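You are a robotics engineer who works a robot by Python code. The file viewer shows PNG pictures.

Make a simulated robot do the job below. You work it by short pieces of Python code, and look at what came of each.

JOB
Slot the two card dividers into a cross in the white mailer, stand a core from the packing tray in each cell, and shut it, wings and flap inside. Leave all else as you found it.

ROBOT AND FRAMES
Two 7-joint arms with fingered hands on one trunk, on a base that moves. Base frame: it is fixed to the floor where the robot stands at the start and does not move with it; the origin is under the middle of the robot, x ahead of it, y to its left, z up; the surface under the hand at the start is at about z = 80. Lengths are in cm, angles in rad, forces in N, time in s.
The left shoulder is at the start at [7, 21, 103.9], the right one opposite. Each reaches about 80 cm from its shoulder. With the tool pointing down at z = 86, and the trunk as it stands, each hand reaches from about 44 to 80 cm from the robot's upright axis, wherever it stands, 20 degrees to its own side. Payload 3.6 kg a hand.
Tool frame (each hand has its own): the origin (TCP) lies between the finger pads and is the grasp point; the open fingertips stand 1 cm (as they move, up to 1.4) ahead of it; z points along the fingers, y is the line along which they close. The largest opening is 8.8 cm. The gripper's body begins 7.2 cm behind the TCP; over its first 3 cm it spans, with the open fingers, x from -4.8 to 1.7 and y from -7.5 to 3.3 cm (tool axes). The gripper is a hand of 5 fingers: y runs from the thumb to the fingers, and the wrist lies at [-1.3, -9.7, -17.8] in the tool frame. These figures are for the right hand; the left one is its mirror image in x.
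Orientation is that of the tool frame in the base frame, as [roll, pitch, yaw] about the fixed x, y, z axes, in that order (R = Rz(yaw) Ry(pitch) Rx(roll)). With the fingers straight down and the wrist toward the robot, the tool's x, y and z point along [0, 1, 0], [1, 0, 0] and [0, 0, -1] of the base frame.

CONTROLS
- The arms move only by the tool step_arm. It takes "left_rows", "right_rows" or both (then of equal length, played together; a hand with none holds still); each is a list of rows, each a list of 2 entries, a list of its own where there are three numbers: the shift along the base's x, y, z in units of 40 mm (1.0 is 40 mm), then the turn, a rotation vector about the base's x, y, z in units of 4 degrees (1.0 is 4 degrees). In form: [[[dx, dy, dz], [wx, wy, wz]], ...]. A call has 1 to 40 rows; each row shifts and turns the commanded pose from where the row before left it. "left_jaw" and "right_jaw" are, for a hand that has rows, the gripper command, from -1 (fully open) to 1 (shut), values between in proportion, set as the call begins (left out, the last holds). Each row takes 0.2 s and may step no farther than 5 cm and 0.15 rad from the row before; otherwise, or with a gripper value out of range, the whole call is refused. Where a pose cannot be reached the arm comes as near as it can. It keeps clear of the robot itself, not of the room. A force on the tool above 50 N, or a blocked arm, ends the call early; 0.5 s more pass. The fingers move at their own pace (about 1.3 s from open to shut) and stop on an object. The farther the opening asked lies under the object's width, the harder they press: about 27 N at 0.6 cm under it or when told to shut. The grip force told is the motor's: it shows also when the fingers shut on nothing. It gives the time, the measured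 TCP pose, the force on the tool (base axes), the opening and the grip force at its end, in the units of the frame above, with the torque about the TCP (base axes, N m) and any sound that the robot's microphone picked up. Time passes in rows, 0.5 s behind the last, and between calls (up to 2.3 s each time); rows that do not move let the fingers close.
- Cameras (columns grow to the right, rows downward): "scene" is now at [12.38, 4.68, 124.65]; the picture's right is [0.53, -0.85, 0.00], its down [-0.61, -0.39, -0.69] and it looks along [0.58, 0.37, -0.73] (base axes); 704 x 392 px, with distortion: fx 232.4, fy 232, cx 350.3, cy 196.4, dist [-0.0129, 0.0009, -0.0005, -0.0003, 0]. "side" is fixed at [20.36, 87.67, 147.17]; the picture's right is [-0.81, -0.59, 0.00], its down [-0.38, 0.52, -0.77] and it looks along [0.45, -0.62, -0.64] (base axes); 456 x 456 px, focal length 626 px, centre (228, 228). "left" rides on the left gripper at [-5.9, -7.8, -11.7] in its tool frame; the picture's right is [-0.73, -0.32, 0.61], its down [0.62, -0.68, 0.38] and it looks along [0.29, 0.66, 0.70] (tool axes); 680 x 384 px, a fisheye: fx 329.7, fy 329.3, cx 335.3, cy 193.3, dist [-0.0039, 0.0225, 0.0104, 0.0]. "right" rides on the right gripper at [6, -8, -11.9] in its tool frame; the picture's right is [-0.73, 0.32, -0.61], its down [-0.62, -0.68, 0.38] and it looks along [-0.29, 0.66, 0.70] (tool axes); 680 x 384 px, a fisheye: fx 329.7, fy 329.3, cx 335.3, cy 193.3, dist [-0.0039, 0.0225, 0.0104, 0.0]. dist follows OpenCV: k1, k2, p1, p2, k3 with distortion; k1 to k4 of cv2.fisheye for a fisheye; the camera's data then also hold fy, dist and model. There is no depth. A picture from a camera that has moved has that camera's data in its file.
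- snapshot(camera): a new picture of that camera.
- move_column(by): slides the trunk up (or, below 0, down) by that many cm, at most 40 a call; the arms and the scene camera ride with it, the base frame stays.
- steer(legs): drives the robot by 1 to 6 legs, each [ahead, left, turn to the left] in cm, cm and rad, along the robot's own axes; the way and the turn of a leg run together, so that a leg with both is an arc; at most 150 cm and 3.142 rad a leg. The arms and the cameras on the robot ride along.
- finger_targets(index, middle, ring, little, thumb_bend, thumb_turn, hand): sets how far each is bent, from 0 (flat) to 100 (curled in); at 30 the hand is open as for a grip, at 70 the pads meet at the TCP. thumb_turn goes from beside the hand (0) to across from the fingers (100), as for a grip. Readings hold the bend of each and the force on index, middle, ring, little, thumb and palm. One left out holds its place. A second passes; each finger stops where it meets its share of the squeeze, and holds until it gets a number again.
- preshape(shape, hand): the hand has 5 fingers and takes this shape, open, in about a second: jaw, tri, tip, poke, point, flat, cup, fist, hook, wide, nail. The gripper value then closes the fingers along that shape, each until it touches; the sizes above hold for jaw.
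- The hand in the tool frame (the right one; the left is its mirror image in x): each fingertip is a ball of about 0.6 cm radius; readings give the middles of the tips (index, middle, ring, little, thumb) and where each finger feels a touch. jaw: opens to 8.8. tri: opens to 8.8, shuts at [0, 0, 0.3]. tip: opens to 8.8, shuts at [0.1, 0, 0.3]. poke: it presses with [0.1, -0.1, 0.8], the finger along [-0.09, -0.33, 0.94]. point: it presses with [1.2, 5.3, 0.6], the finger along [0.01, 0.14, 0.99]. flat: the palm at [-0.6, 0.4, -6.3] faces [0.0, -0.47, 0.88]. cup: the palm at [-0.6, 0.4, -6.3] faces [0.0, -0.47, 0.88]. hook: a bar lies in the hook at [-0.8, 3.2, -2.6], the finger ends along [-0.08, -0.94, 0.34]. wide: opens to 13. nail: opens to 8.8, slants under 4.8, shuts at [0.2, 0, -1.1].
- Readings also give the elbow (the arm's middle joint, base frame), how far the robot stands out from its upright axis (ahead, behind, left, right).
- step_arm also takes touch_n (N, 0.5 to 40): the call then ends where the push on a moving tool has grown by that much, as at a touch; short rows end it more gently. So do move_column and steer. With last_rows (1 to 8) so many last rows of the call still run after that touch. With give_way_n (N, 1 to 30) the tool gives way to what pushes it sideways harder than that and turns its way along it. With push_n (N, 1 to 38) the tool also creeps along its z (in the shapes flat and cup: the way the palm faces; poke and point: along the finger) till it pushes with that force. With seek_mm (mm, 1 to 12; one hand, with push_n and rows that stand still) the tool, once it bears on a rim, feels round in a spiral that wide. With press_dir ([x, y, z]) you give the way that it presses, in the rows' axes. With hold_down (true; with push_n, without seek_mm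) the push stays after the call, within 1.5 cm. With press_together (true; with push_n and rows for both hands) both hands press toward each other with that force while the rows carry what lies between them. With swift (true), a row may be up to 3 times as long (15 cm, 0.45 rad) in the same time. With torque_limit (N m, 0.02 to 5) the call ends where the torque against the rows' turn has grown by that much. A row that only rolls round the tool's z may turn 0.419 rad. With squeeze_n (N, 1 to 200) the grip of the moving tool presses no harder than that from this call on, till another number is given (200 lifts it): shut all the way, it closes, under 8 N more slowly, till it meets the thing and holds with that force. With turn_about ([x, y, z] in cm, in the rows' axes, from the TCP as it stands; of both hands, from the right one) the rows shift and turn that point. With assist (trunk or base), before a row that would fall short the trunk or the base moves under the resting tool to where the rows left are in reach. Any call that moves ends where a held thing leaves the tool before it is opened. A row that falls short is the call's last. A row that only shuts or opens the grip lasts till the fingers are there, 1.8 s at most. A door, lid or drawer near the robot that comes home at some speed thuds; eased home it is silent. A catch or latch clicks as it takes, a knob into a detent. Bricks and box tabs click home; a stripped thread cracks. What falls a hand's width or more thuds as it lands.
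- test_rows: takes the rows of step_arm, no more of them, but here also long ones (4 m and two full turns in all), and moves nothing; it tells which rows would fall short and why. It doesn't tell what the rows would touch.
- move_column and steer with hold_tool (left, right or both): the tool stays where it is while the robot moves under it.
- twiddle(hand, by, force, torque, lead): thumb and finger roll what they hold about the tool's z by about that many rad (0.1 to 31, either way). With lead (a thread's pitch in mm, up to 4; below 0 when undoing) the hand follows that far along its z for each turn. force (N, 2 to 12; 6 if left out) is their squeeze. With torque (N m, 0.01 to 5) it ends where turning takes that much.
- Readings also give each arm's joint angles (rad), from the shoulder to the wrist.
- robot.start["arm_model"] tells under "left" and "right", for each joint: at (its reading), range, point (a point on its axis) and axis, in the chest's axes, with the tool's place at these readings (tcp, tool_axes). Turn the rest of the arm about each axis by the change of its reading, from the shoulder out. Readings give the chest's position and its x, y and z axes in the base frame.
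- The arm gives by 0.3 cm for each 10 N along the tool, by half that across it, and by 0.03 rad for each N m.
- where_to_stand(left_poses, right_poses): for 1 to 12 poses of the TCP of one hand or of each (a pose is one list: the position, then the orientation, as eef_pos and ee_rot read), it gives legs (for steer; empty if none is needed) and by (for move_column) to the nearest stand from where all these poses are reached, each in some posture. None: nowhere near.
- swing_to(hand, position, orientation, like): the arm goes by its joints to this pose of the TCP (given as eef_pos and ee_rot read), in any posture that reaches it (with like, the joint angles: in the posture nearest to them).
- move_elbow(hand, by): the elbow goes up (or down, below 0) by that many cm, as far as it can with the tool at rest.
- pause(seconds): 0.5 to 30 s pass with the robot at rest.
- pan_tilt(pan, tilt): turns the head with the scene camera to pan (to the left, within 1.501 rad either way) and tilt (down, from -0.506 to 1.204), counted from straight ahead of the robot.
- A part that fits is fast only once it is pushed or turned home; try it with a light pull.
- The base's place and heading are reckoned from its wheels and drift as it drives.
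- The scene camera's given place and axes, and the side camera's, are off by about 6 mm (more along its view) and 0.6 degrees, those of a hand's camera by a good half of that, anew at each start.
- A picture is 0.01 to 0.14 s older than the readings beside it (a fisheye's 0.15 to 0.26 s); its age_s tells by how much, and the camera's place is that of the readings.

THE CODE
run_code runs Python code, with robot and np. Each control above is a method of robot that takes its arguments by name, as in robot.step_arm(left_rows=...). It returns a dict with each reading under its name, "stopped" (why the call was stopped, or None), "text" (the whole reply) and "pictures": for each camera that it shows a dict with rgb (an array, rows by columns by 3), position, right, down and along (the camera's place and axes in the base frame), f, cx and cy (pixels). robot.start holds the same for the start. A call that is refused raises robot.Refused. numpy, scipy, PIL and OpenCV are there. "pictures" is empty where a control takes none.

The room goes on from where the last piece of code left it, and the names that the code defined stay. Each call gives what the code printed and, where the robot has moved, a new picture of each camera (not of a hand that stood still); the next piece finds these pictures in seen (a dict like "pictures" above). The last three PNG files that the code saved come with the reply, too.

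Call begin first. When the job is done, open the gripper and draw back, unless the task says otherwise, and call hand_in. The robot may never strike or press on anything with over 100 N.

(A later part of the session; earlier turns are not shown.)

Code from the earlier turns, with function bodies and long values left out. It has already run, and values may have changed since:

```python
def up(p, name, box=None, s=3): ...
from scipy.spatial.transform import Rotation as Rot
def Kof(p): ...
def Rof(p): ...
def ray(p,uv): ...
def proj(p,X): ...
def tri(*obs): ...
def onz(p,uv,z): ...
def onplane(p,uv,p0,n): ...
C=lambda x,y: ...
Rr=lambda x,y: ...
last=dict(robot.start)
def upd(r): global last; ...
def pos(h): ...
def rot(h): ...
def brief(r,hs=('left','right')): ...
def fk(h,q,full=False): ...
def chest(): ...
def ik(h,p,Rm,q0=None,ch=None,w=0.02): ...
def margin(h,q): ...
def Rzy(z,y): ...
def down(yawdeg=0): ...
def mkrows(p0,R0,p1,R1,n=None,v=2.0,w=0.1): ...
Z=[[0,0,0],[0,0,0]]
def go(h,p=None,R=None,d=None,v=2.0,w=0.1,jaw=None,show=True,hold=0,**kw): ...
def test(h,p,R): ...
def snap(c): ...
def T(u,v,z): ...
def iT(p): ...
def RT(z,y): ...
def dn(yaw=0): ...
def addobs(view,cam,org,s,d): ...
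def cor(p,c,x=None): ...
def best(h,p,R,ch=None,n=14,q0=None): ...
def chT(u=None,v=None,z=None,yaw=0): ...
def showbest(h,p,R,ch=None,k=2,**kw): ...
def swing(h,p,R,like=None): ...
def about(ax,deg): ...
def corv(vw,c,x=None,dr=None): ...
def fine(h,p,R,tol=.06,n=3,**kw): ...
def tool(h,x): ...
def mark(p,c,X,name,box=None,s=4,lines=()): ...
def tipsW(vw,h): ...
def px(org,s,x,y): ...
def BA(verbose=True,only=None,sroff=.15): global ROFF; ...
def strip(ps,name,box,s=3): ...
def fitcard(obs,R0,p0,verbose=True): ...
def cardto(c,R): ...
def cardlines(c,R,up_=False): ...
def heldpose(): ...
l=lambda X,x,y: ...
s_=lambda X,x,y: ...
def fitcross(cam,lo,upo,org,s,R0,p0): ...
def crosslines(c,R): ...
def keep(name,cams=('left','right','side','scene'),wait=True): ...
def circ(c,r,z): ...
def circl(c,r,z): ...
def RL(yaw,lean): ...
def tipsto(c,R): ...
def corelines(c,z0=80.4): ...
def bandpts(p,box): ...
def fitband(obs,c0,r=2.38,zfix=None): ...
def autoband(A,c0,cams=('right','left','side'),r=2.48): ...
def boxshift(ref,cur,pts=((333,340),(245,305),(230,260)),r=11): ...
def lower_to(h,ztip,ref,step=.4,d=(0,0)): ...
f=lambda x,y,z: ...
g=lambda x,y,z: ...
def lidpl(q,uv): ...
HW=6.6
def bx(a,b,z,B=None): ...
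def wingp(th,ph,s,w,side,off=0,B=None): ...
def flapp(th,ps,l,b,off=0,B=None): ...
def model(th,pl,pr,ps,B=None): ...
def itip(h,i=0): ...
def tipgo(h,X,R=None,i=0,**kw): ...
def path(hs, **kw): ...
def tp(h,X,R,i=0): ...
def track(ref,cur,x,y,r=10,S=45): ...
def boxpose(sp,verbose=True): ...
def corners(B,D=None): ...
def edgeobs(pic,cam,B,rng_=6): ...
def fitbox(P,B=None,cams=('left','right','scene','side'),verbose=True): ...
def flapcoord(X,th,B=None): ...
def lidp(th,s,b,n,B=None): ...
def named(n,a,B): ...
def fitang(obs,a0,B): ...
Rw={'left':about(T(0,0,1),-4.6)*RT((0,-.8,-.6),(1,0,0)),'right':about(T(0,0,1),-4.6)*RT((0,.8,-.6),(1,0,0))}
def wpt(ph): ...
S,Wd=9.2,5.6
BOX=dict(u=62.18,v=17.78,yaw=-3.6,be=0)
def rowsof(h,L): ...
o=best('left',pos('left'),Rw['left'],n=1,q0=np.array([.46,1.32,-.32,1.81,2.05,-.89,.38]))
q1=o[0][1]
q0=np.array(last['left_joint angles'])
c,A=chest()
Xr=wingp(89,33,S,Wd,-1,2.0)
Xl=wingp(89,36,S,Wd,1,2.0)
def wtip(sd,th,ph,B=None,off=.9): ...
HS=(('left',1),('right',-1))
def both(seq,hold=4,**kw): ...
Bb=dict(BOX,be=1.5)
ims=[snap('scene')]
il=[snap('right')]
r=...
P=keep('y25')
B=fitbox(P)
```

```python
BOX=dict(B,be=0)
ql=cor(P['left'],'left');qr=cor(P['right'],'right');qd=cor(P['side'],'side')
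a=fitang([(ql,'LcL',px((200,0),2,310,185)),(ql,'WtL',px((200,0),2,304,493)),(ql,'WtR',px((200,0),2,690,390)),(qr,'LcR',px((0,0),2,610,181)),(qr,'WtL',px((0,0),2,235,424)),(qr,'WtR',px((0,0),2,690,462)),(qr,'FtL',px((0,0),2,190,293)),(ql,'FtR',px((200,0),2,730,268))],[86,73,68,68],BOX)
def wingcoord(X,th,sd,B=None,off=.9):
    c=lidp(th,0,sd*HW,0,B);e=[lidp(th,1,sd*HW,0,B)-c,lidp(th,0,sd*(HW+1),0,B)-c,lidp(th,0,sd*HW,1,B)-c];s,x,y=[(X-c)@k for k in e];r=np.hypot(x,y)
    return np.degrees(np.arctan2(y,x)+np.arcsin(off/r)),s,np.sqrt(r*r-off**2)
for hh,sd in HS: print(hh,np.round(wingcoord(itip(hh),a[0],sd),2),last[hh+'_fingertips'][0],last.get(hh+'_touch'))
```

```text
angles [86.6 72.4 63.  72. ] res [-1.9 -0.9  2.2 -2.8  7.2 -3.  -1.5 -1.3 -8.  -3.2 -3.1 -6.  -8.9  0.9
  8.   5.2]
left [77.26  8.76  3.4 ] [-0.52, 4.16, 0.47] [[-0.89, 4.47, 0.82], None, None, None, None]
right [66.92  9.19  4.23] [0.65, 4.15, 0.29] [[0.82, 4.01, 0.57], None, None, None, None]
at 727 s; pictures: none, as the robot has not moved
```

```python
OFF=.6;TH=a[0]
CT={hh:wingcoord(itip(hh),TH,sd,None,OFF) for hh,sd in HS};print(CT)
def seg(th0,th1,ph1,n=8,hold=4,**kw):
    Ls={}
    for hh,sd in HS:
        p0,s,w=CT[hh];p1=ph1[hh] if isinstance(ph1,dict) else ph1
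        Ls[hh]=[tp(hh,wingp(th0+(th1-th0)*t,p0+(p1-p0)*t,s,w-.5*np.radians(p1-p0)*t,sd,OFF),Rw[hh]) for t in list(np.linspace(0,1,n+1)[1:])+[1]*hold]
        CT[hh]=(p1,s,w-.5*np.radians(p1-p0))
    r=path(Ls,**kw)
    if r['stopped']: print(r['stopped']);return r
    print(th1,ph1,'L',iT(np.array(r['left_mean force'])),r['left_finger forces'][:3],'R',iT(np.array(r['right_mean force'])),r['right_finger forces'][:3])
    return r
r=seg(TH,TH,83,touch_n=6);ims=[snap('scene')]
if not r['stopped']: r=seg(TH,TH,93,touch_n=6)
P=keep('y26');B=fitbox(P);ims.append(P['scene'])
strip(ims,'a.png',(290,170,410,300),6)
mark(P['left'],'left',[itip('left')],'b.png',(200,0,680,384),2,model(TH,93,93,71,B))
mark(P['right'],'right',[itip('right')],'c.png',(0,0,480,384),2,model(TH,93,93,71,B))
```

```text
{'left': (np.float64(72.24787441138409), np.float64(8.75655466441594), np.float64(3.4620585599836)), 'right': (np.float64(62.88145440310483), np.float64(9.187380660066614), np.float64(4.285245910371566))}
86.55283273941092 83 L [ 0.12  1.63 -0.13] [2.3, 0.0, 0.1] R [ 0.34 -2.06  0.02] [1.6, 0.0, 0.1]
86.55283273941092 93 L [ 0.47  2.26 -0.16] [1.6, 0.1, 0.0] R [-0.05 -1.72  0.02] [1.5, 0.0, 0.0]
box {'u': 60.78, 'v': 18.39, 'yaw': -1.16} n 134 rms 0.92
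at 734 s; pictures: scene, right, left, side, a.png, b.png, c.png
```

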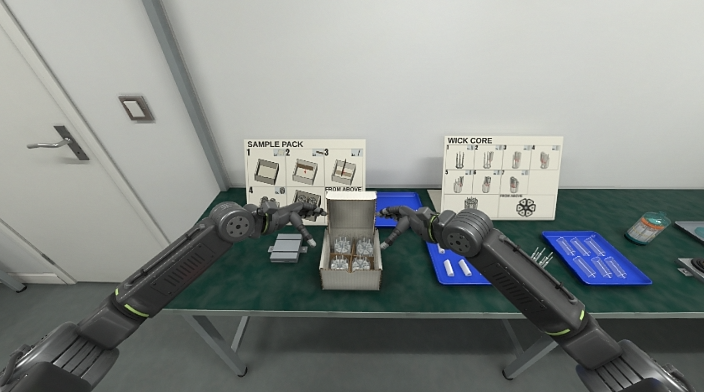

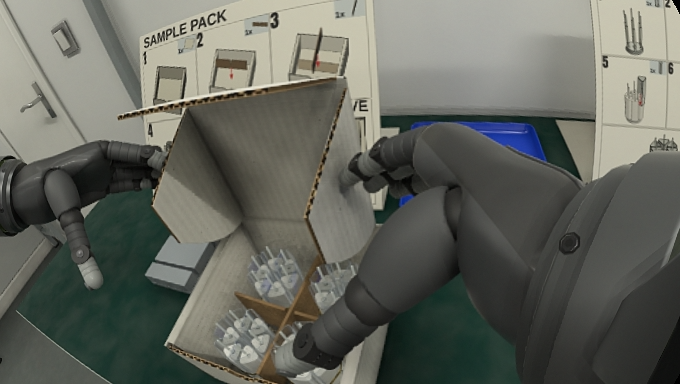

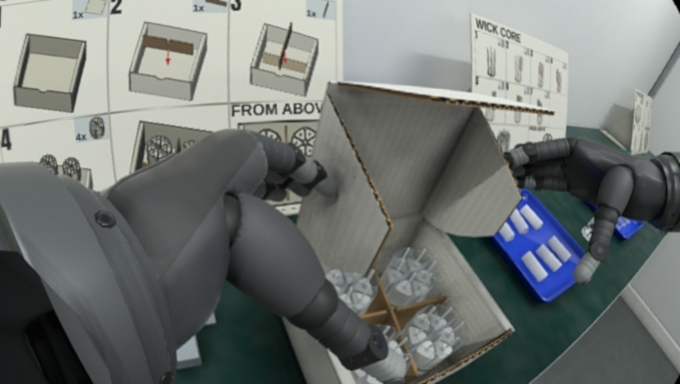

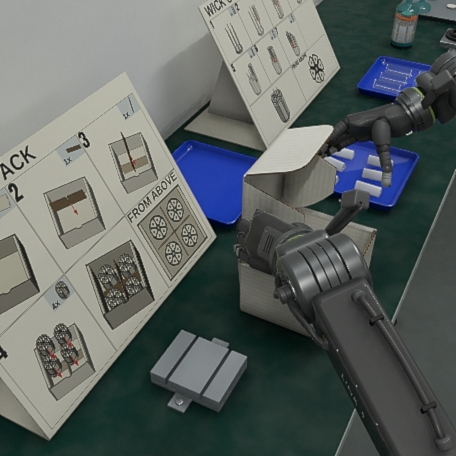

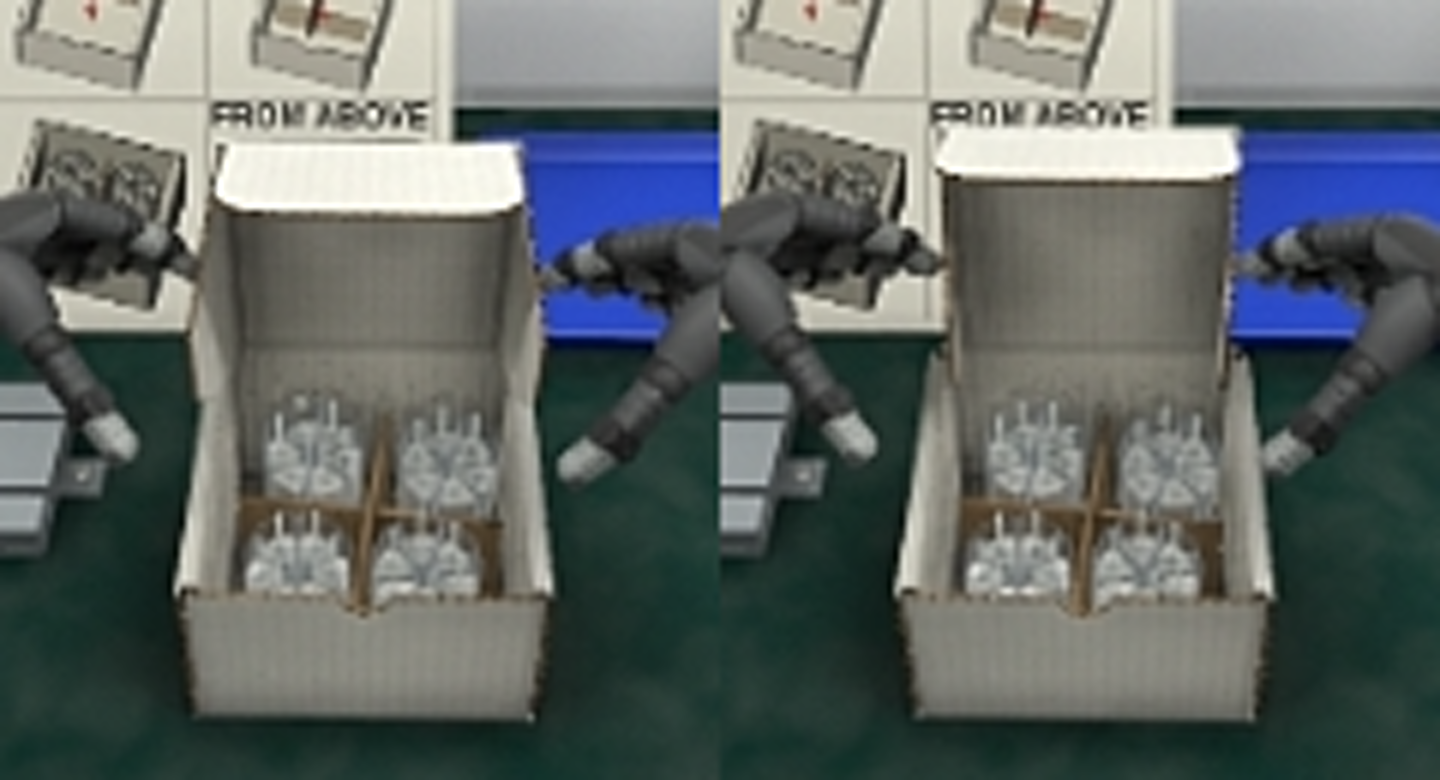

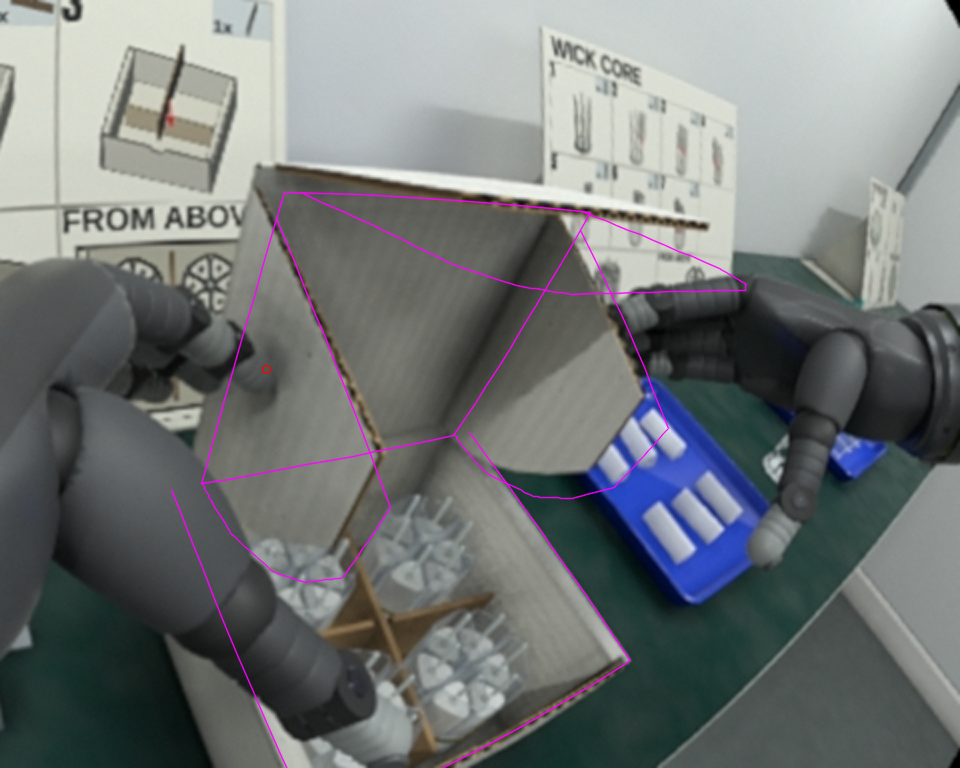

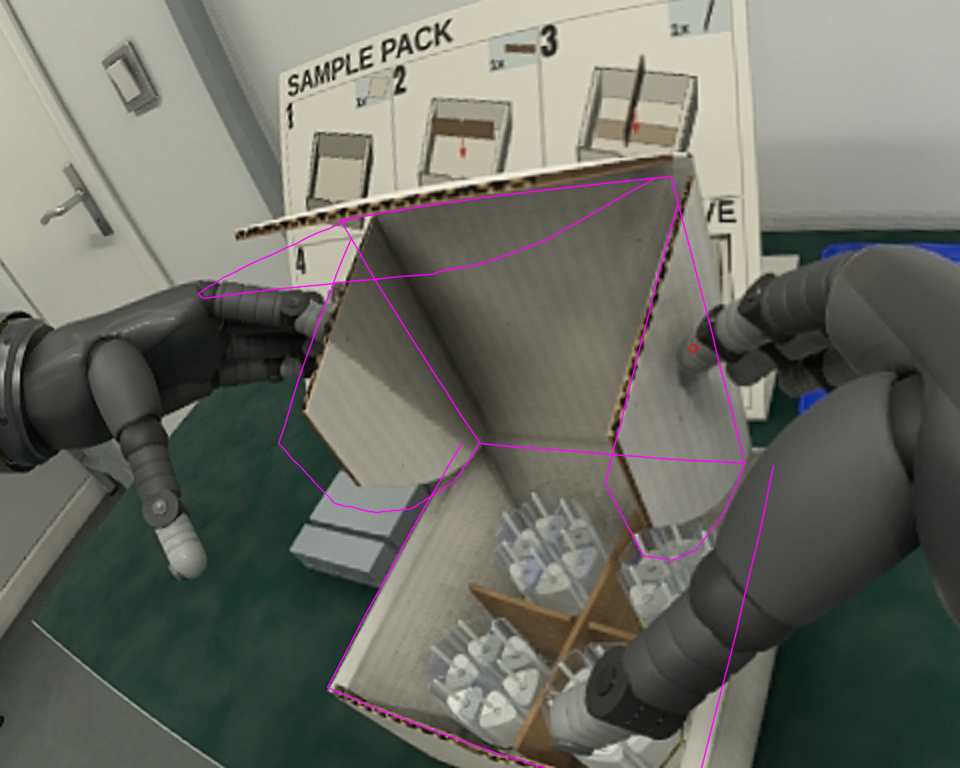

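```python
BOX=dict(B,be=0)
ql=cor(P['left'],'left');qr=cor(P['right'],'right')
a=fitang([(ql,'LcL',px((200,0),2,259,169)),(ql,'WtL',px((200,0),2,382,453)),(ql,'WtR',px((200,0),2,643,393)),(qr,'LcR',px((0,0),2,688,159)),(qr,'WtL',px((0,0),2,305,408)),(qr,'WtR',px((0,0),2,612,437)),(qr,'HL',px((0,0),2,487,432)),(ql,'HR',px((200,0),2,447,425))],[92,93,93,70,2],BOX)
Bt=dict(BOX,be=a[4])
for hh,sd in HS: print(hh,np.round(wingcoord(itip(hh),a[0],sd,Bt,OFF),2),iT(itip(hh)))
mark(P['left'],'left',[itip('left')],'b.png',(200,0,680,384),2,model(*a[:4],Bt))
mark(P['right'],'right',[itip('right')],'c.png',(0,0,480,384),2,model(*a[:4],Bt))
```

```text
angles [88.9 96.3 94.5 70.   6.1] res [-0.4 -0.2  0.7  0.6  1.5  1.8  0.6 -2.1 -0.9  0.9 -0.4 -1.7 -0.2 -1.3
 -1.3 -1.4]
left [94.78  8.84  3.58] [58.09 25.35 98.07]
right [92.35  9.25  4.12] [57.28 11.43 98.47]
at 734 s; pictures: b.png, c.png
```

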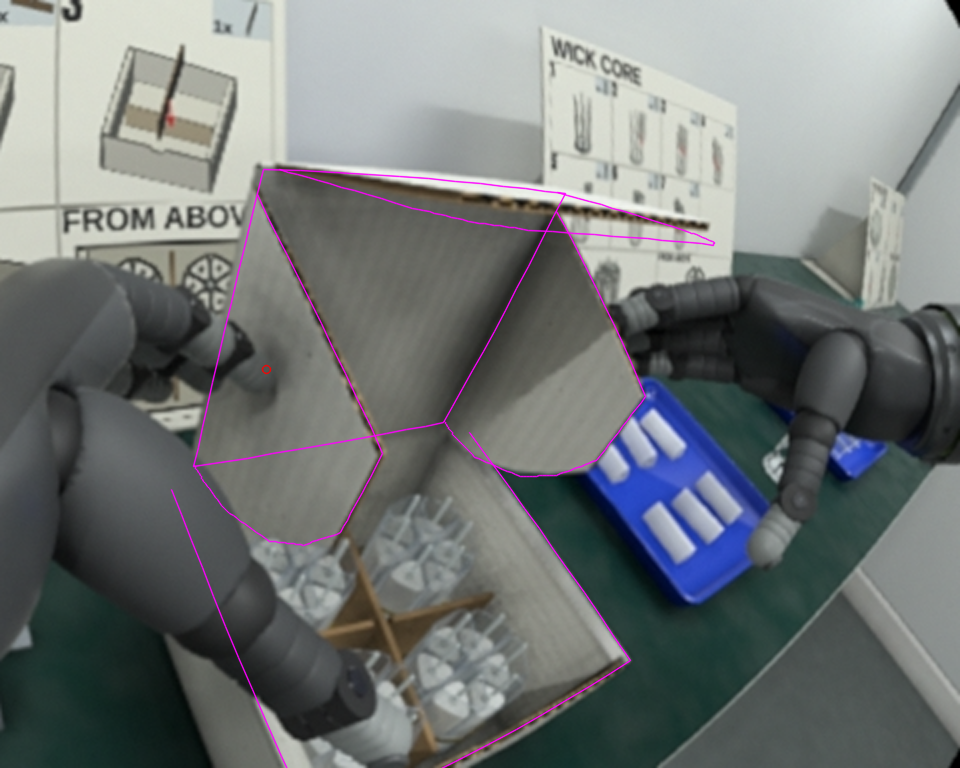

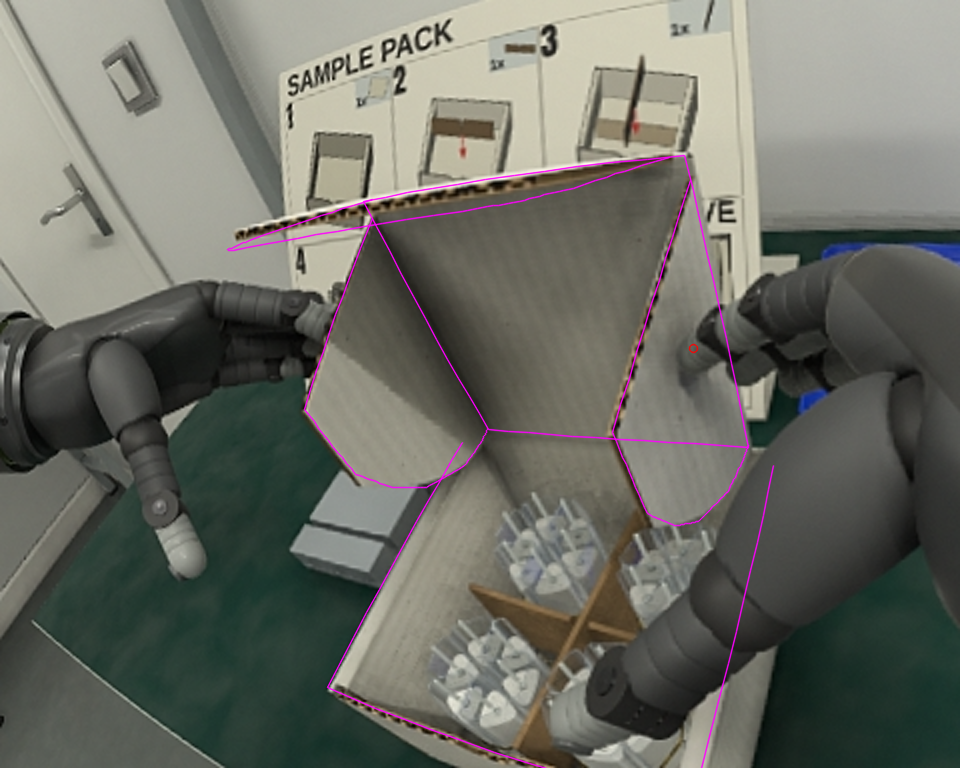

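```python
def boxlines(B):
    C=corners(B);return [(C[i],C[j]) for i in range(8) for j in range(i) if bin(i^j).count('1')==1]
mark(P['side'],'side',[],'a.png',(200,110,400,360),4,boxlines(BOX)+model(*a[:4],Bt)[:4])
mark(P['scene'],'scene',[],'b.png',(300,180,400,300),8,boxlines(BOX))
up(P['right'],'c.png',(140,140,420,384),4)
```

```text
at 734 s; pictures: a.png, b.png, c.png
```

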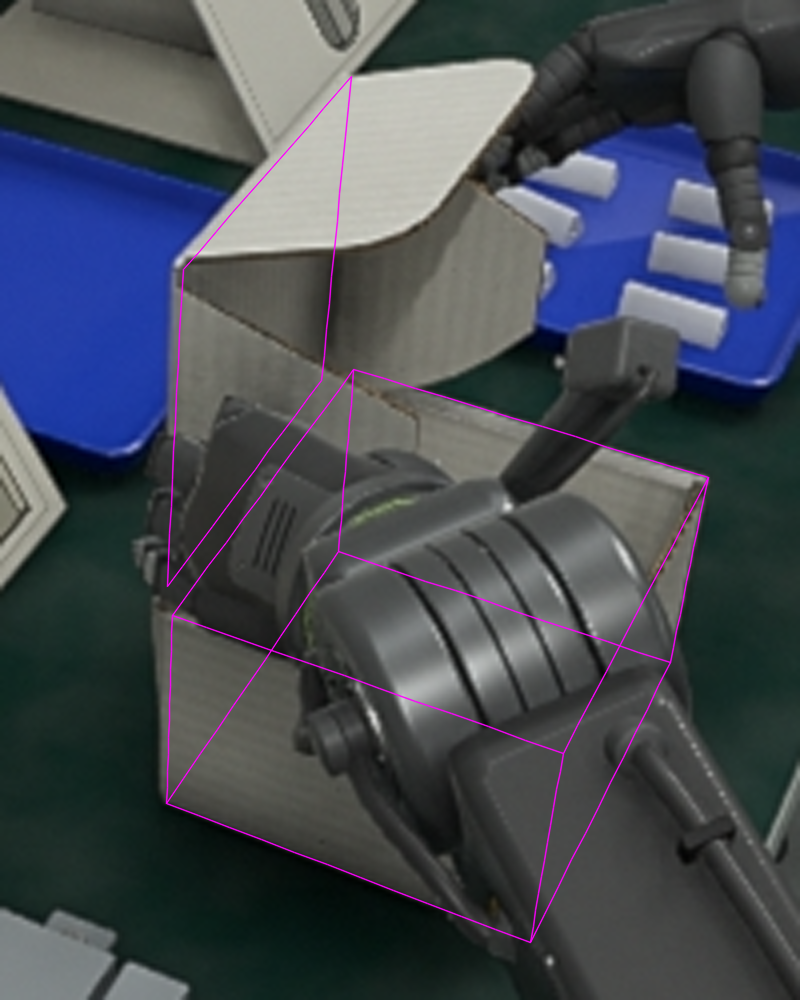

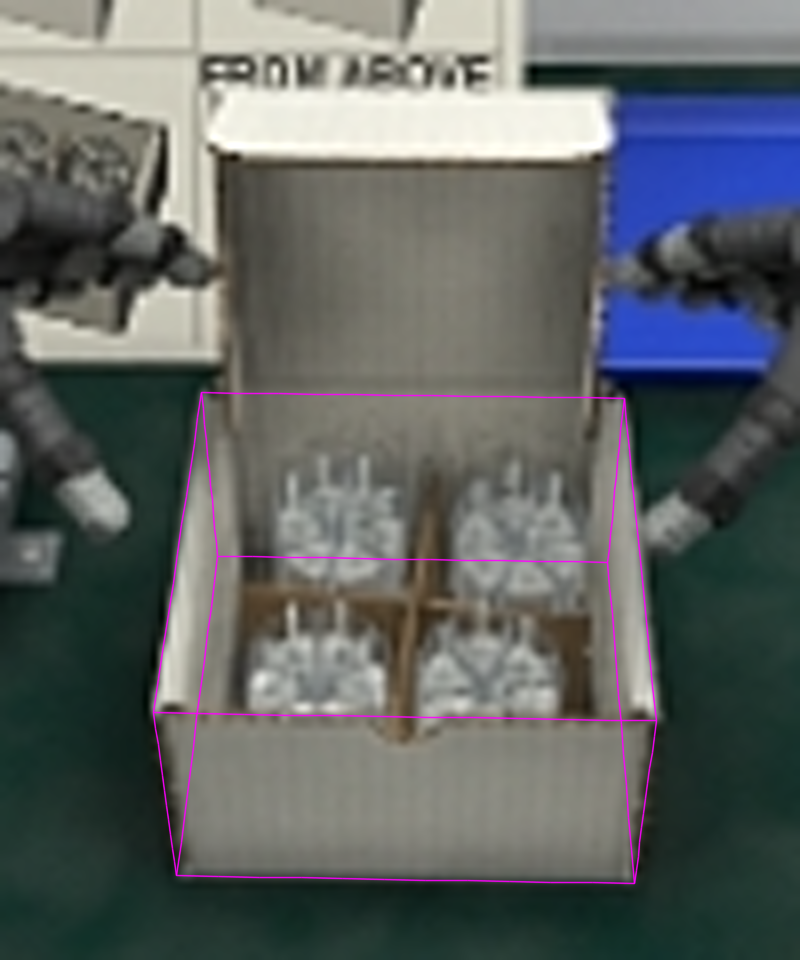

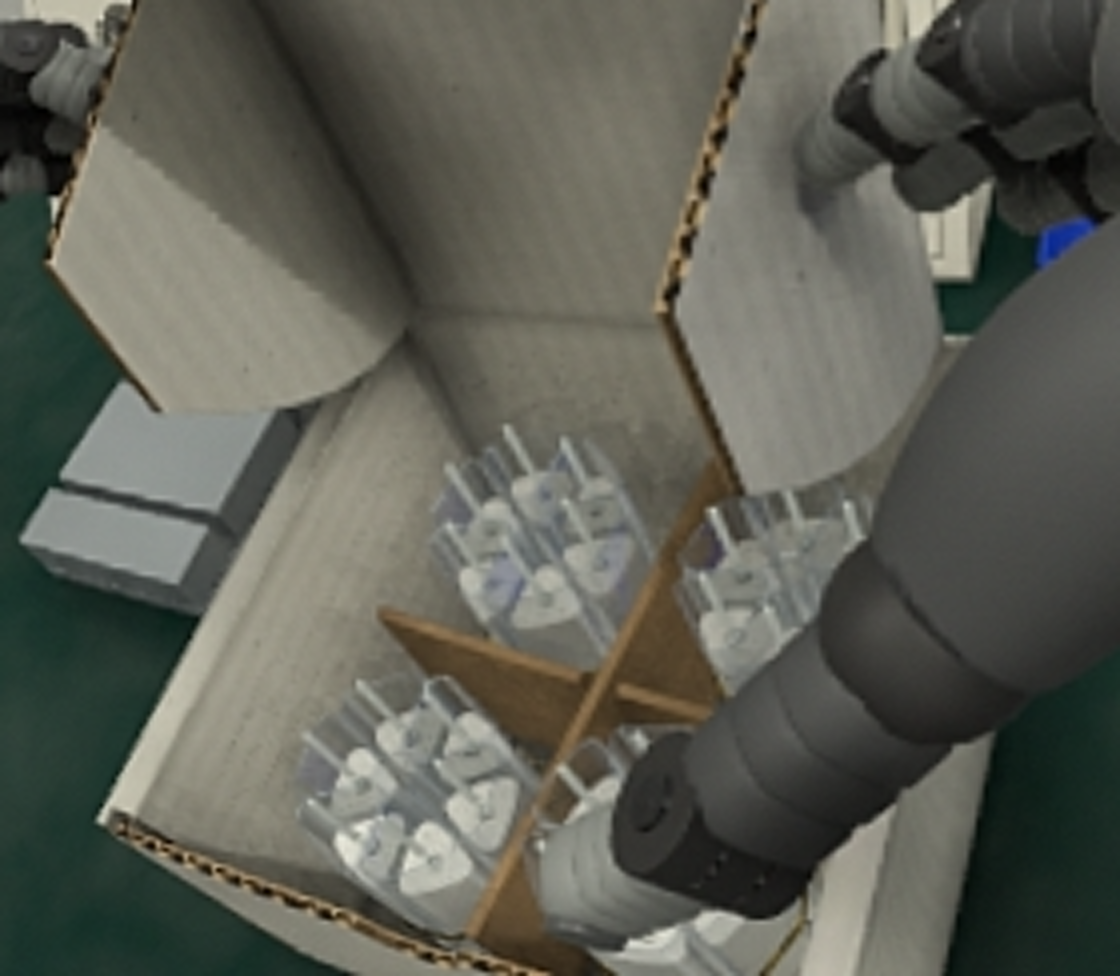

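```python
TH=a[0];BE=a[4]
CT={hh:wingcoord(itip(hh),TH,sd,Bt,OFF) for hh,sd in HS}
def seg2(th1,be1,ph1,n=10,hold=4,**kw):
    global TH,BE
    Ls={}
    for hh,sd in HS:
        p0,s,w=CT[hh];p1=ph1[hh] if isinstance(ph1,dict) else ph1
        Ls[hh]=[tp(hh,wingp(TH+(th1-TH)*t,p0+(p1-p0)*t,s,w,sd,OFF,dict(BOX,be=BE+(be1-BE)*t)),Rw[hh]) for t in list(np.linspace(0,1,n+1)[1:])+[1]*hold]
        CT[hh]=(p1,s,w)
    r=path(Ls,**kw);TH,BE=th1,be1
    if r['stopped']: print(r['stopped']);return r
    print(th1,'L',iT(np.array(r['left_mean force'])),r['left_finger forces'][:3],'R',iT(np.array(r['right_mean force'])),r['right_finger forces'][:3])
    return r
r=seg2(80,1,93,touch_n=5);ims=[snap('side')]
if not r['stopped']: r=seg2(66,0,93,touch_n=5)
P=keep('y27');B=fitbox(P);ims.append(P['side'])
strip(ims,'a.png',(200,110,400,360),3)
mark(P['left'],'left',[itip('left')],'b.png',(200,0,680,384),2,model(TH,94,94,68,B))
mark(P['right'],'right',[itip('right')],'c.png',(0,0,480,384),2,model(TH,94,94,68,B))
```

```text
80 L [0.01 0.94 0.12] [1.2, 0.0, 0.0] R [ 0.34 -1.05  0.24] [0.9, 0.1, 0.0]
66 L [ 0.09  0.79 -0.05] [0.8, 0.1, 0.0] R [ 0.21 -0.61 -0.01] [0.6, 0.1, 0.1]
box {'u': 60.81, 'v': 18.3, 'yaw': -1.78} n 136 rms 0.87
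at 742 s; pictures: scene, right, left, side, a.png, b.png, c.png
```

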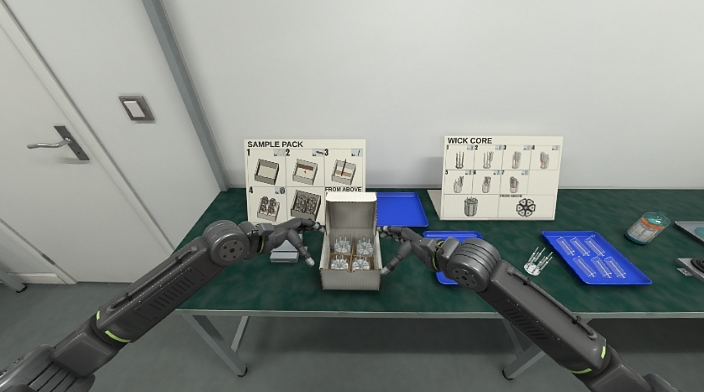

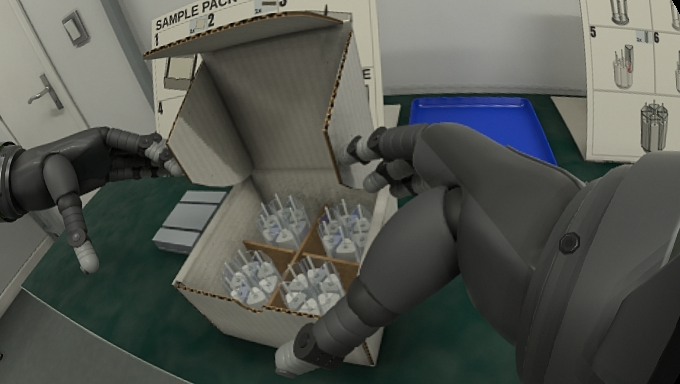

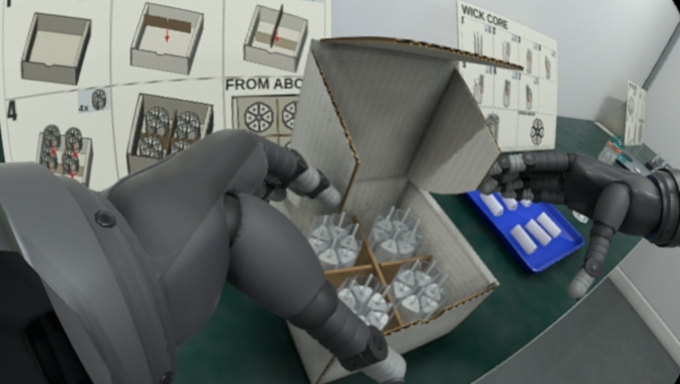

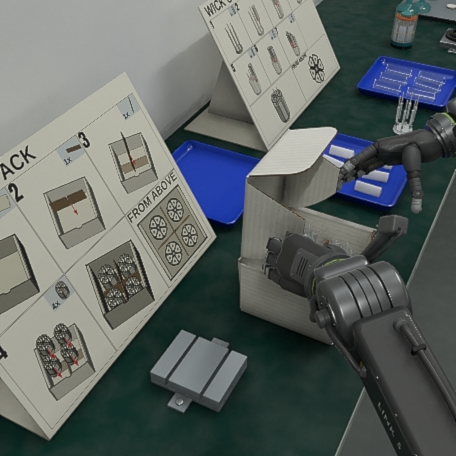

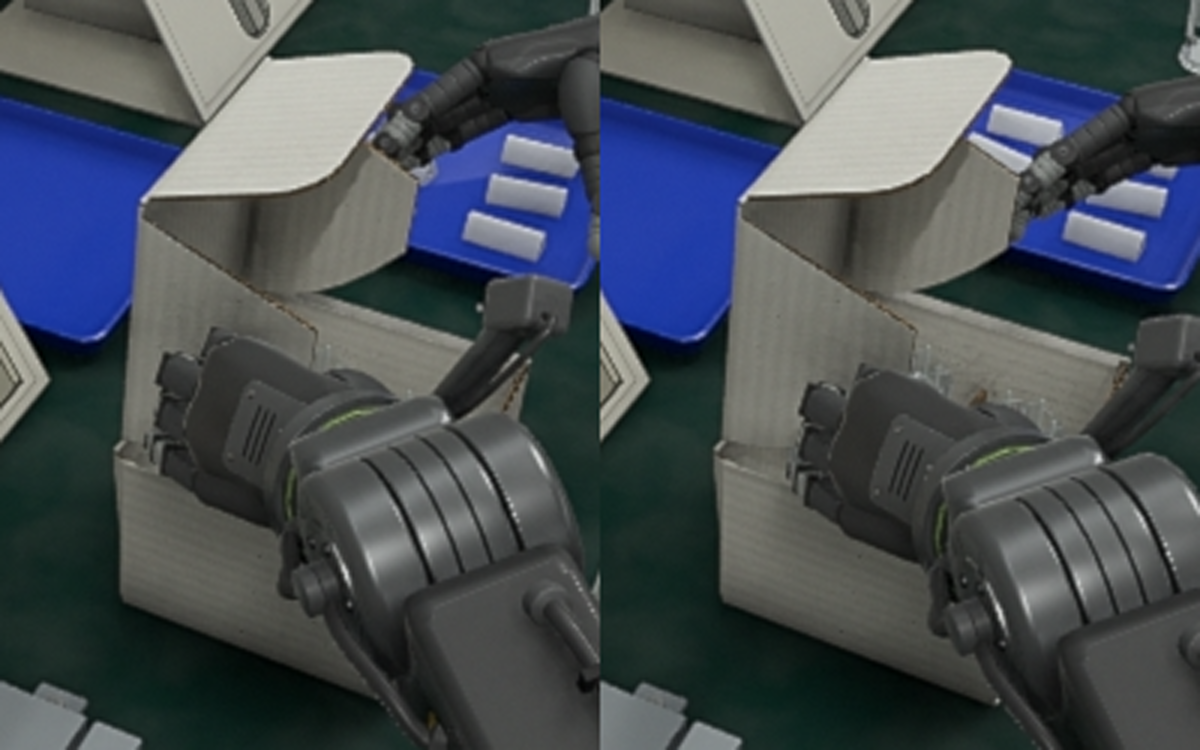

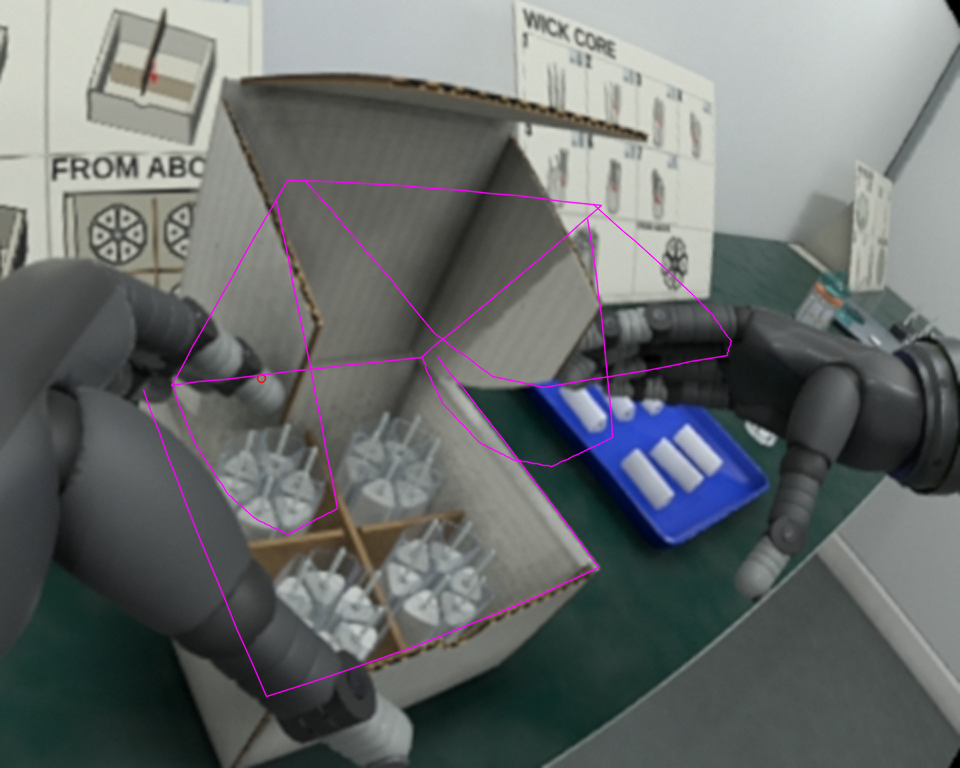

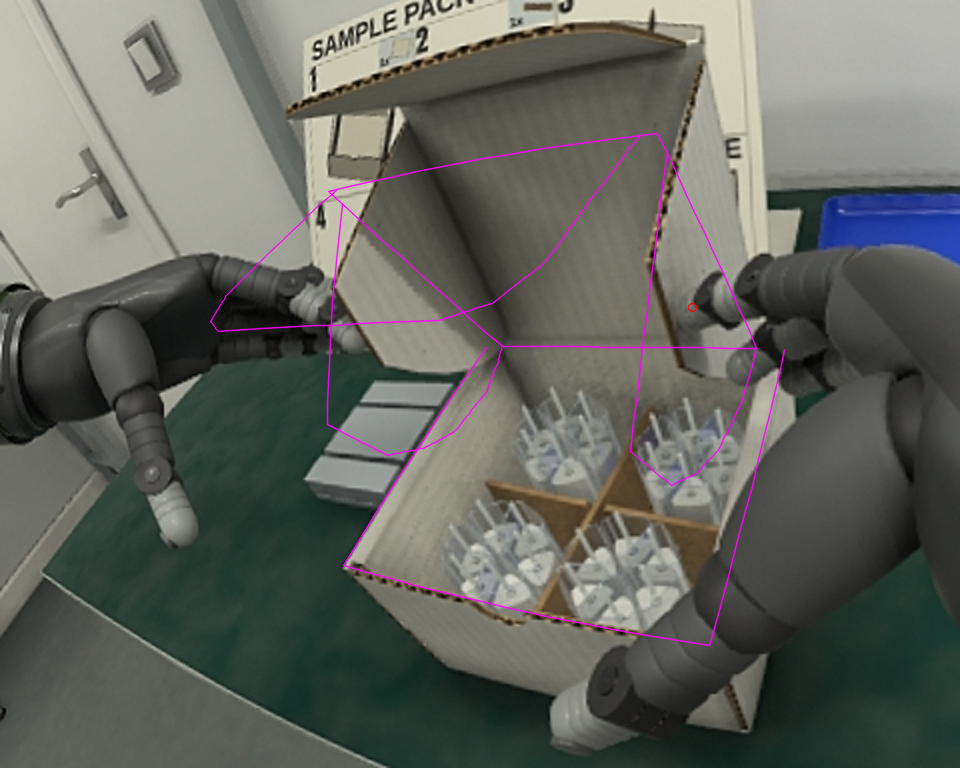

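```python
BOX=dict(B,be=0)
r=path({hh:[(pos(hh)+T(1.2*min(1,2*t),sd*6*t,1.0*t),rot(hh)) for t in np.linspace(0,1,19)[1:]] for hh,sd in HS});print(r['stopped'])
r=path({hh:[(pos(hh)+T(0,sd*5*t,3*t),rot(hh)) for t in np.linspace(0,1,6)[1:]] for hh,sd in HS})
for hh,sd in HS: upd(robot.preshape(shape='jaw',hand=hh))
r=upd(robot.step_arm(left_rows=[Z]*10,right_rows=[Z]*10,left_jaw=-.05,right_jaw=-.05,squeeze_n=15));brief(r)
print(last['left_fingertips'],last['right_fingertips'])
P=keep('y28');B=fitbox(P)
mark(P['left'],'left',[],'b.png',(200,0,680,384),2,model(87,63,63,67,dict(B,be=3)))
mark(P['right'],'right',[],'c.png',(0,0,480,384),2,model(87,63,63,67,dict(B,be=3)))
```

```text
None
t 753.3 stopped: None
  left p [43.99, 45.51, 99.99] rpy [3.139, 0.93, 1.658] F [0.6, -0.4, -0.8] T [0.0, -0.01, 0.01] open 4.62 gf 0.0 ff [0.0, 0.1, 0.0, 0.1, 0.0, 0.0]
  right p [48.49, 8.89, 99.43] rpy [3.129, -0.931, 1.673] F [-0.3, 0.1, -0.5] T [0.02, 0.02, 0.01] open 4.59 gf 0.1 ff [0.0, 0.0, 0.0, 0.0, 0.0, 0.0]
  + left_mean force [-0.03, -0.13, -0.16]
  + right_mean force [-0.08, -0.01, 0.02]
  + left joints allow a turn about the tool's z of [1.396, -2.094]
  + right joints allow a turn about the tool's z of [2.443, -1.745]
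[[-0.52, 2.9, 0.34], [0.91, 2.94, 0.21], [2.33, 3.01, -0.01], [3.48, 3.23, -1.0], [0.0, -2.94, 0.34]] [[0.5, 2.92, 0.36], [-0.88, 2.93, 0.29], [-2.29, 2.92, -0.02], [-3.58, 3.15, -0.97], [0.05, -3.01, 0.23]]
box {'u': 60.89, 'v': 18.37, 'yaw': -0.88} n 200 rms 1.06
at 754 s; pictures: scene, right, left, side, b.png, c.png
```

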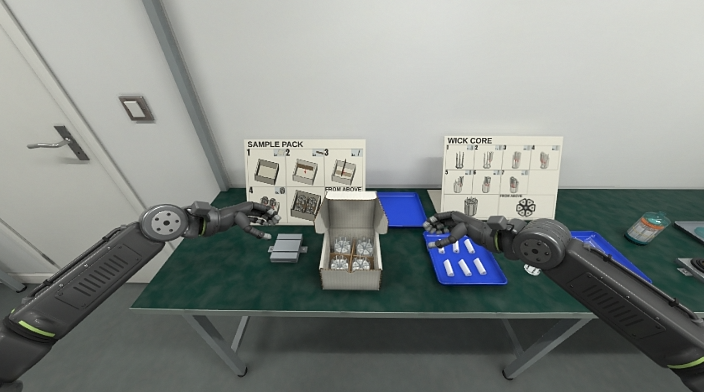

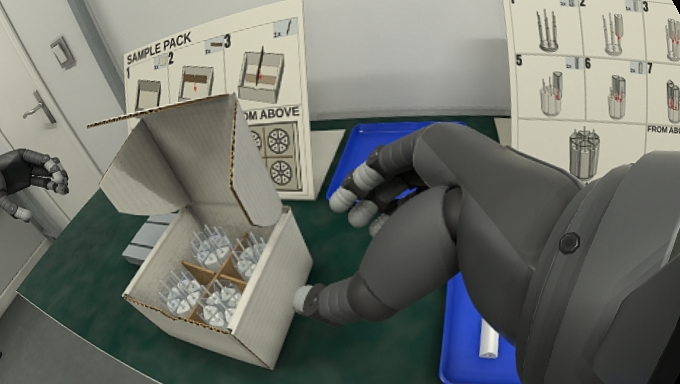

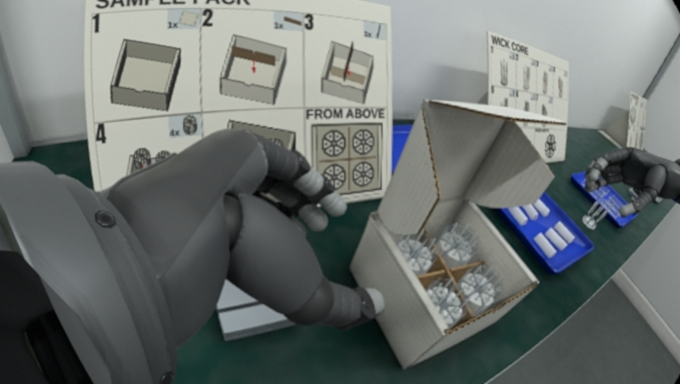

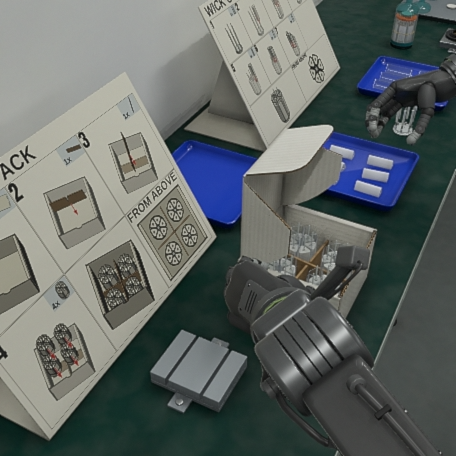

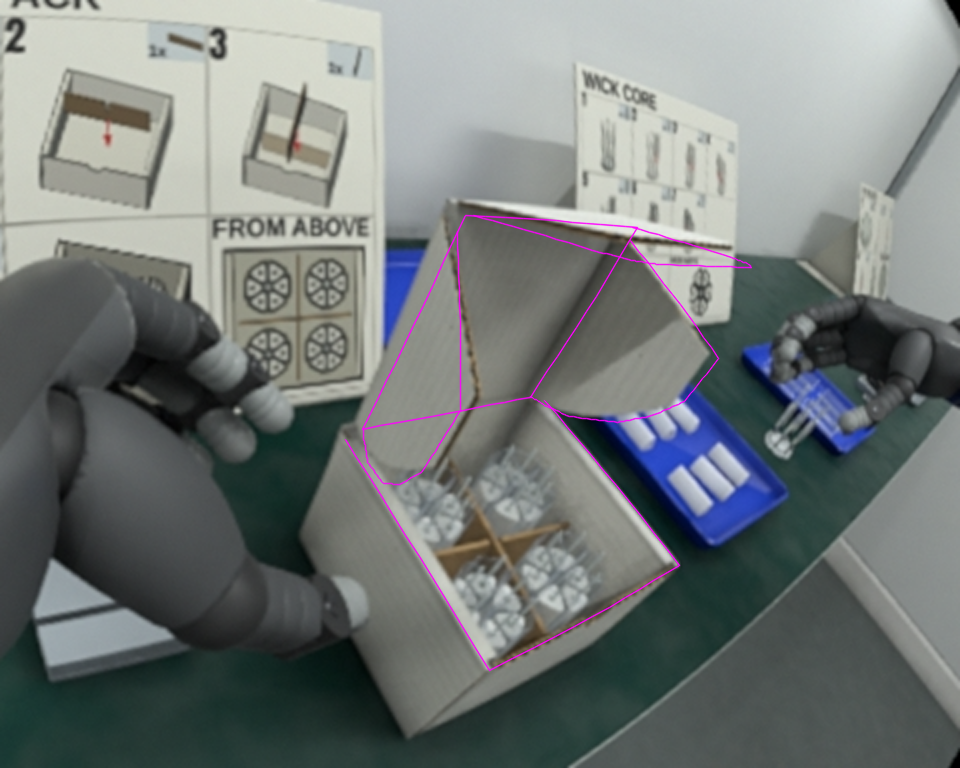

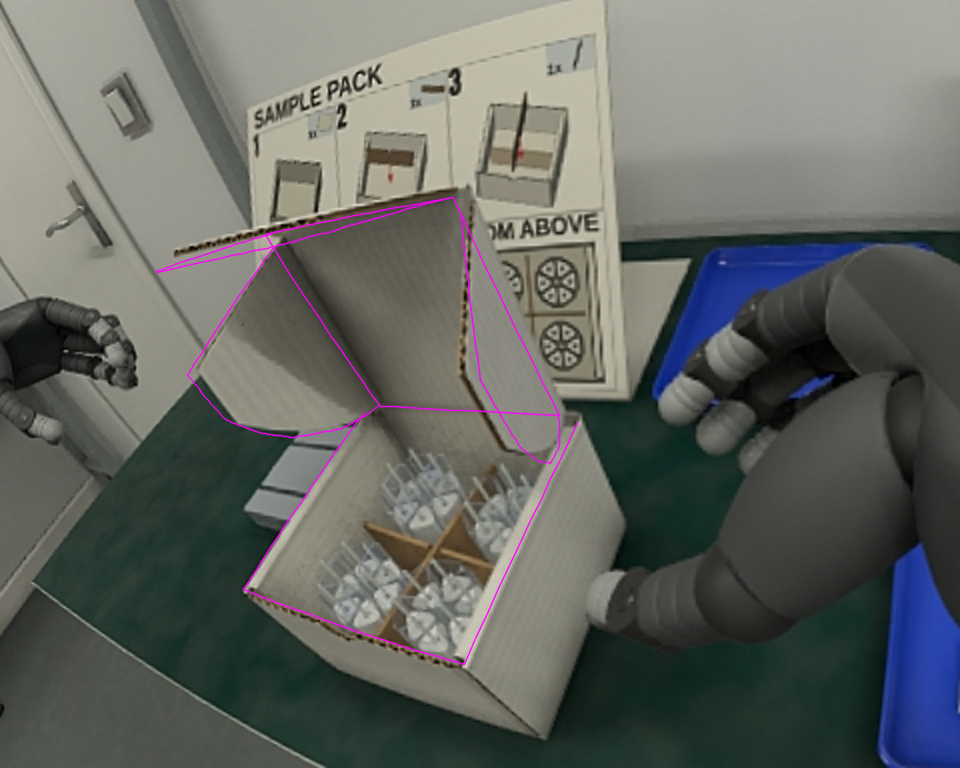

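```python
BOX=dict(B,be=0)
ql=cor(P['left'],'left');qr=cor(P['right'],'right')
a=fitang([(ql,'LcL',px((200,0),2,450,203)),(ql,'WtL',px((200,0),2,478,397)),(ql,'WtR',px((200,0),2,711,354)),(qr,'LcR',px((0,0),2,469,189)),(qr,'WtL',px((0,0),2,196,374)),(qr,'WtR',px((0,0),2,462,373)),(qr,'HL',px((0,0),2,380,403)),(ql,'HR',px((200,0),2,529,394))],[88,72,72,67,4],BOX)
TH,BE=a[0],a[4];Bt=dict(BOX,be=BE)
FT={hh:np.array(last[hh+'_fingertips']) for hh,_ in HS}
def cgrip(hh,sd,th,B,ph=94,back=0):
    tb=wingp(th,94,10.2,4.2,sd,OFF,B);ix=lidp(th,12.1,sd*4.9,-1.0,B)
    o=lidp(th,0,0,0,B);es,eb,en=[lidp(th,*k,B)-o for k in((1,0,0),(0,1,0),(0,0,1))]
    zd=-sd*.9*eb+.12*en-.4*es
    R,_=Rot.align_vectors([ix-tb,zd],[FT[hh][0]-FT[hh][4],[0,0,1]],weights=[np.inf,1])
    X=wingp(th,ph,10.2,4.2+.3*np.radians(94-ph),sd,OFF,B)-back*en
    return X-R.apply(FT[hh][4]),R
def lidcoord(X,th,B):
    o=lidp(th,0,0,0,B);return np.array([(X-o)@(lidp(th,*k,B)-o) for k in((1,0,0),(0,1,0),(0,0,1))])
for hh,sd in HS:
    for th,ph,Bx in((TH,68,Bt),(TH,94,Bt),(45,94,BOX)):
        p,R=cgrip(hh,sd,th,Bx,ph);showbest(hh,p,R,k=1,n=1,q0=np.array(last[hh+'_joint angles']))
        print('   ',[lidcoord(p+R.apply(t),th,Bx).round(1) for t in FT[hh]],'wrist',iT(p+R.apply([sd*1.3,-9.7,-17.8])).round(1))
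```

```text
angles [88.8 70.6 69.9 67.   5.3] res [ 0.5  1.1  0.3  0.7 -0.  -0.2 -2.1 -0.4 -0.2 -2.1 -0.2 -0.8  0.8 -0.5
 -0.9 -0.4]
   m 0.55 [ 1.01  0.6  -0.96  1.15  2.32 -0.79 -0.25] elbow [ 27.73  54.68 104.64]
    [array([12.1,  6.8, -1.4]), array([10.9,  7.4, -1.9]), array([ 9.8,  8.1, -2.5]), array([ 9.3,  9.3, -3.3]), array([10.2,  8.8,  3.8])] wrist [ 55.6  45.8 104.3]
   m 0.50 [ 1.04  0.61 -1.04  1.19  2.36 -0.72 -0.25] elbow [ 27.96  54.73 105.15]
    [array([12.1,  4.9, -1. ]), array([10.9,  5.5, -1.5]), array([ 9.8,  6.2, -2.1]), array([ 9.3,  7.4, -2.9]), array([10.2,  6.9,  4.2])] wrist [ 55.2  44.  104.3]
   m 0.50 [ 0.46  0.55 -0.53  1.53  2.36 -0.72 -1.19] elbow [18.41 54.23 94.4 ]
    [array([12.1,  4.9, -1. ]), array([10.9,  5.5, -1.5]), array([ 9.8,  6.2, -2.1]), array([ 9.3,  7.4, -2.9]), array([10.2,  6.9,  4.2])] wrist [45.9 44.1 95.4]
   m 0.66 [ 0.93  0.59 -0.84  1.22  2.18 -0.75 -0.18] elbow [ 26.79 -18.1  102.85]
    [array([12.1, -6.8, -1.5]), array([10.9, -7.3, -2. ]), array([ 9.8, -8.1, -2.5]), array([ 9.2, -9.3, -3.4]), array([10.2, -8.8,  3.8])] wrist [ 54.5  -8.8 104. ]
   m 0.55 [ 1.    0.62 -1.01  1.26  2.31 -0.64 -0.22] elbow [ 27.28 -18.62 104.28]
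    [array([12.1, -4.9, -1. ]), array([10.9, -5.4, -1.5]), array([ 9.8, -6.2, -2.1]), array([ 9.2, -7.4, -2.9]), array([10.2, -6.9,  4.2])] wrist [ 54.1  -7.  104. ]
   m 0.86 [ 0.79  0.8  -1.15  1.56  0.17  0.55  1.25] elbow [ 21.62 -22.91 101.67]
    [array([12.1, -4.9, -1. ]), array([10.9, -5.4, -1.5]), array([ 9.8, -6.2, -2.1]), array([ 9.2, -7.4, -2.9]), array([10.2, -6.9,  4.2])] wrist [45.1 -6.8 94.9]
at 754 s; pictures: none, as the robot has not moved
```

```python
for hh,sd in HS:
    p,R=cgrip(hh,sd,TH,Bt,62,back=.3)
    go(hh,p+T(0,sd*6,.5),R,v=1.2,w=.07,show=False)
    r=go(hh,p,R,v=.6,show=False,touch_n=4);print(r['stopped'],last[hh+'_finger forces'],last[hh+'_joint angles'])
    print([lidcoord(itip(hh,i),TH,Bt).round(1) for i in range(5)])
P=keep('y29');B=fitbox(P)
mark(P['left'],'left',[],'b.png',(200,0,680,384),2,model(*a[:4],Bt))
mark(P['right'],'right',[],'c.png',(0,0,480,384),2,model(*a[:4],Bt))
up(P['scene'],'a.png',(250,160,460,300),5)
```

```text
None [0.1, 0.1, 0.1, 0.1, 0.1, 0.0] [0.876, 0.452, -0.56, 1.114, 1.922, -0.99, -0.129]
[array([12.1,  7.2, -2. ]), array([10.9,  7.9, -2.6]), array([ 9.8,  8.5, -3.2]), array([ 9.3,  9.7, -3.9]), array([10.2,  9.3,  3.2])]
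None [0.0, 0.0, 0.1, 0.0, 0.0, 0.0] [0.805, 0.456, -0.499, 1.21, 1.855, -0.937, -0.082]
[array([12. , -7.2, -1.9]), array([10.8, -7.8, -2.5]), array([ 9.7, -8.5, -3. ]), array([ 9. , -9.8, -3.8]), array([10.1, -9.3,  3.3])]
box {'u': 60.82, 'v': 18.43, 'yaw': -1.28} n 118 rms 0.83
at 765 s; pictures: scene, right, left, side, b.png, c.png, a.png
```

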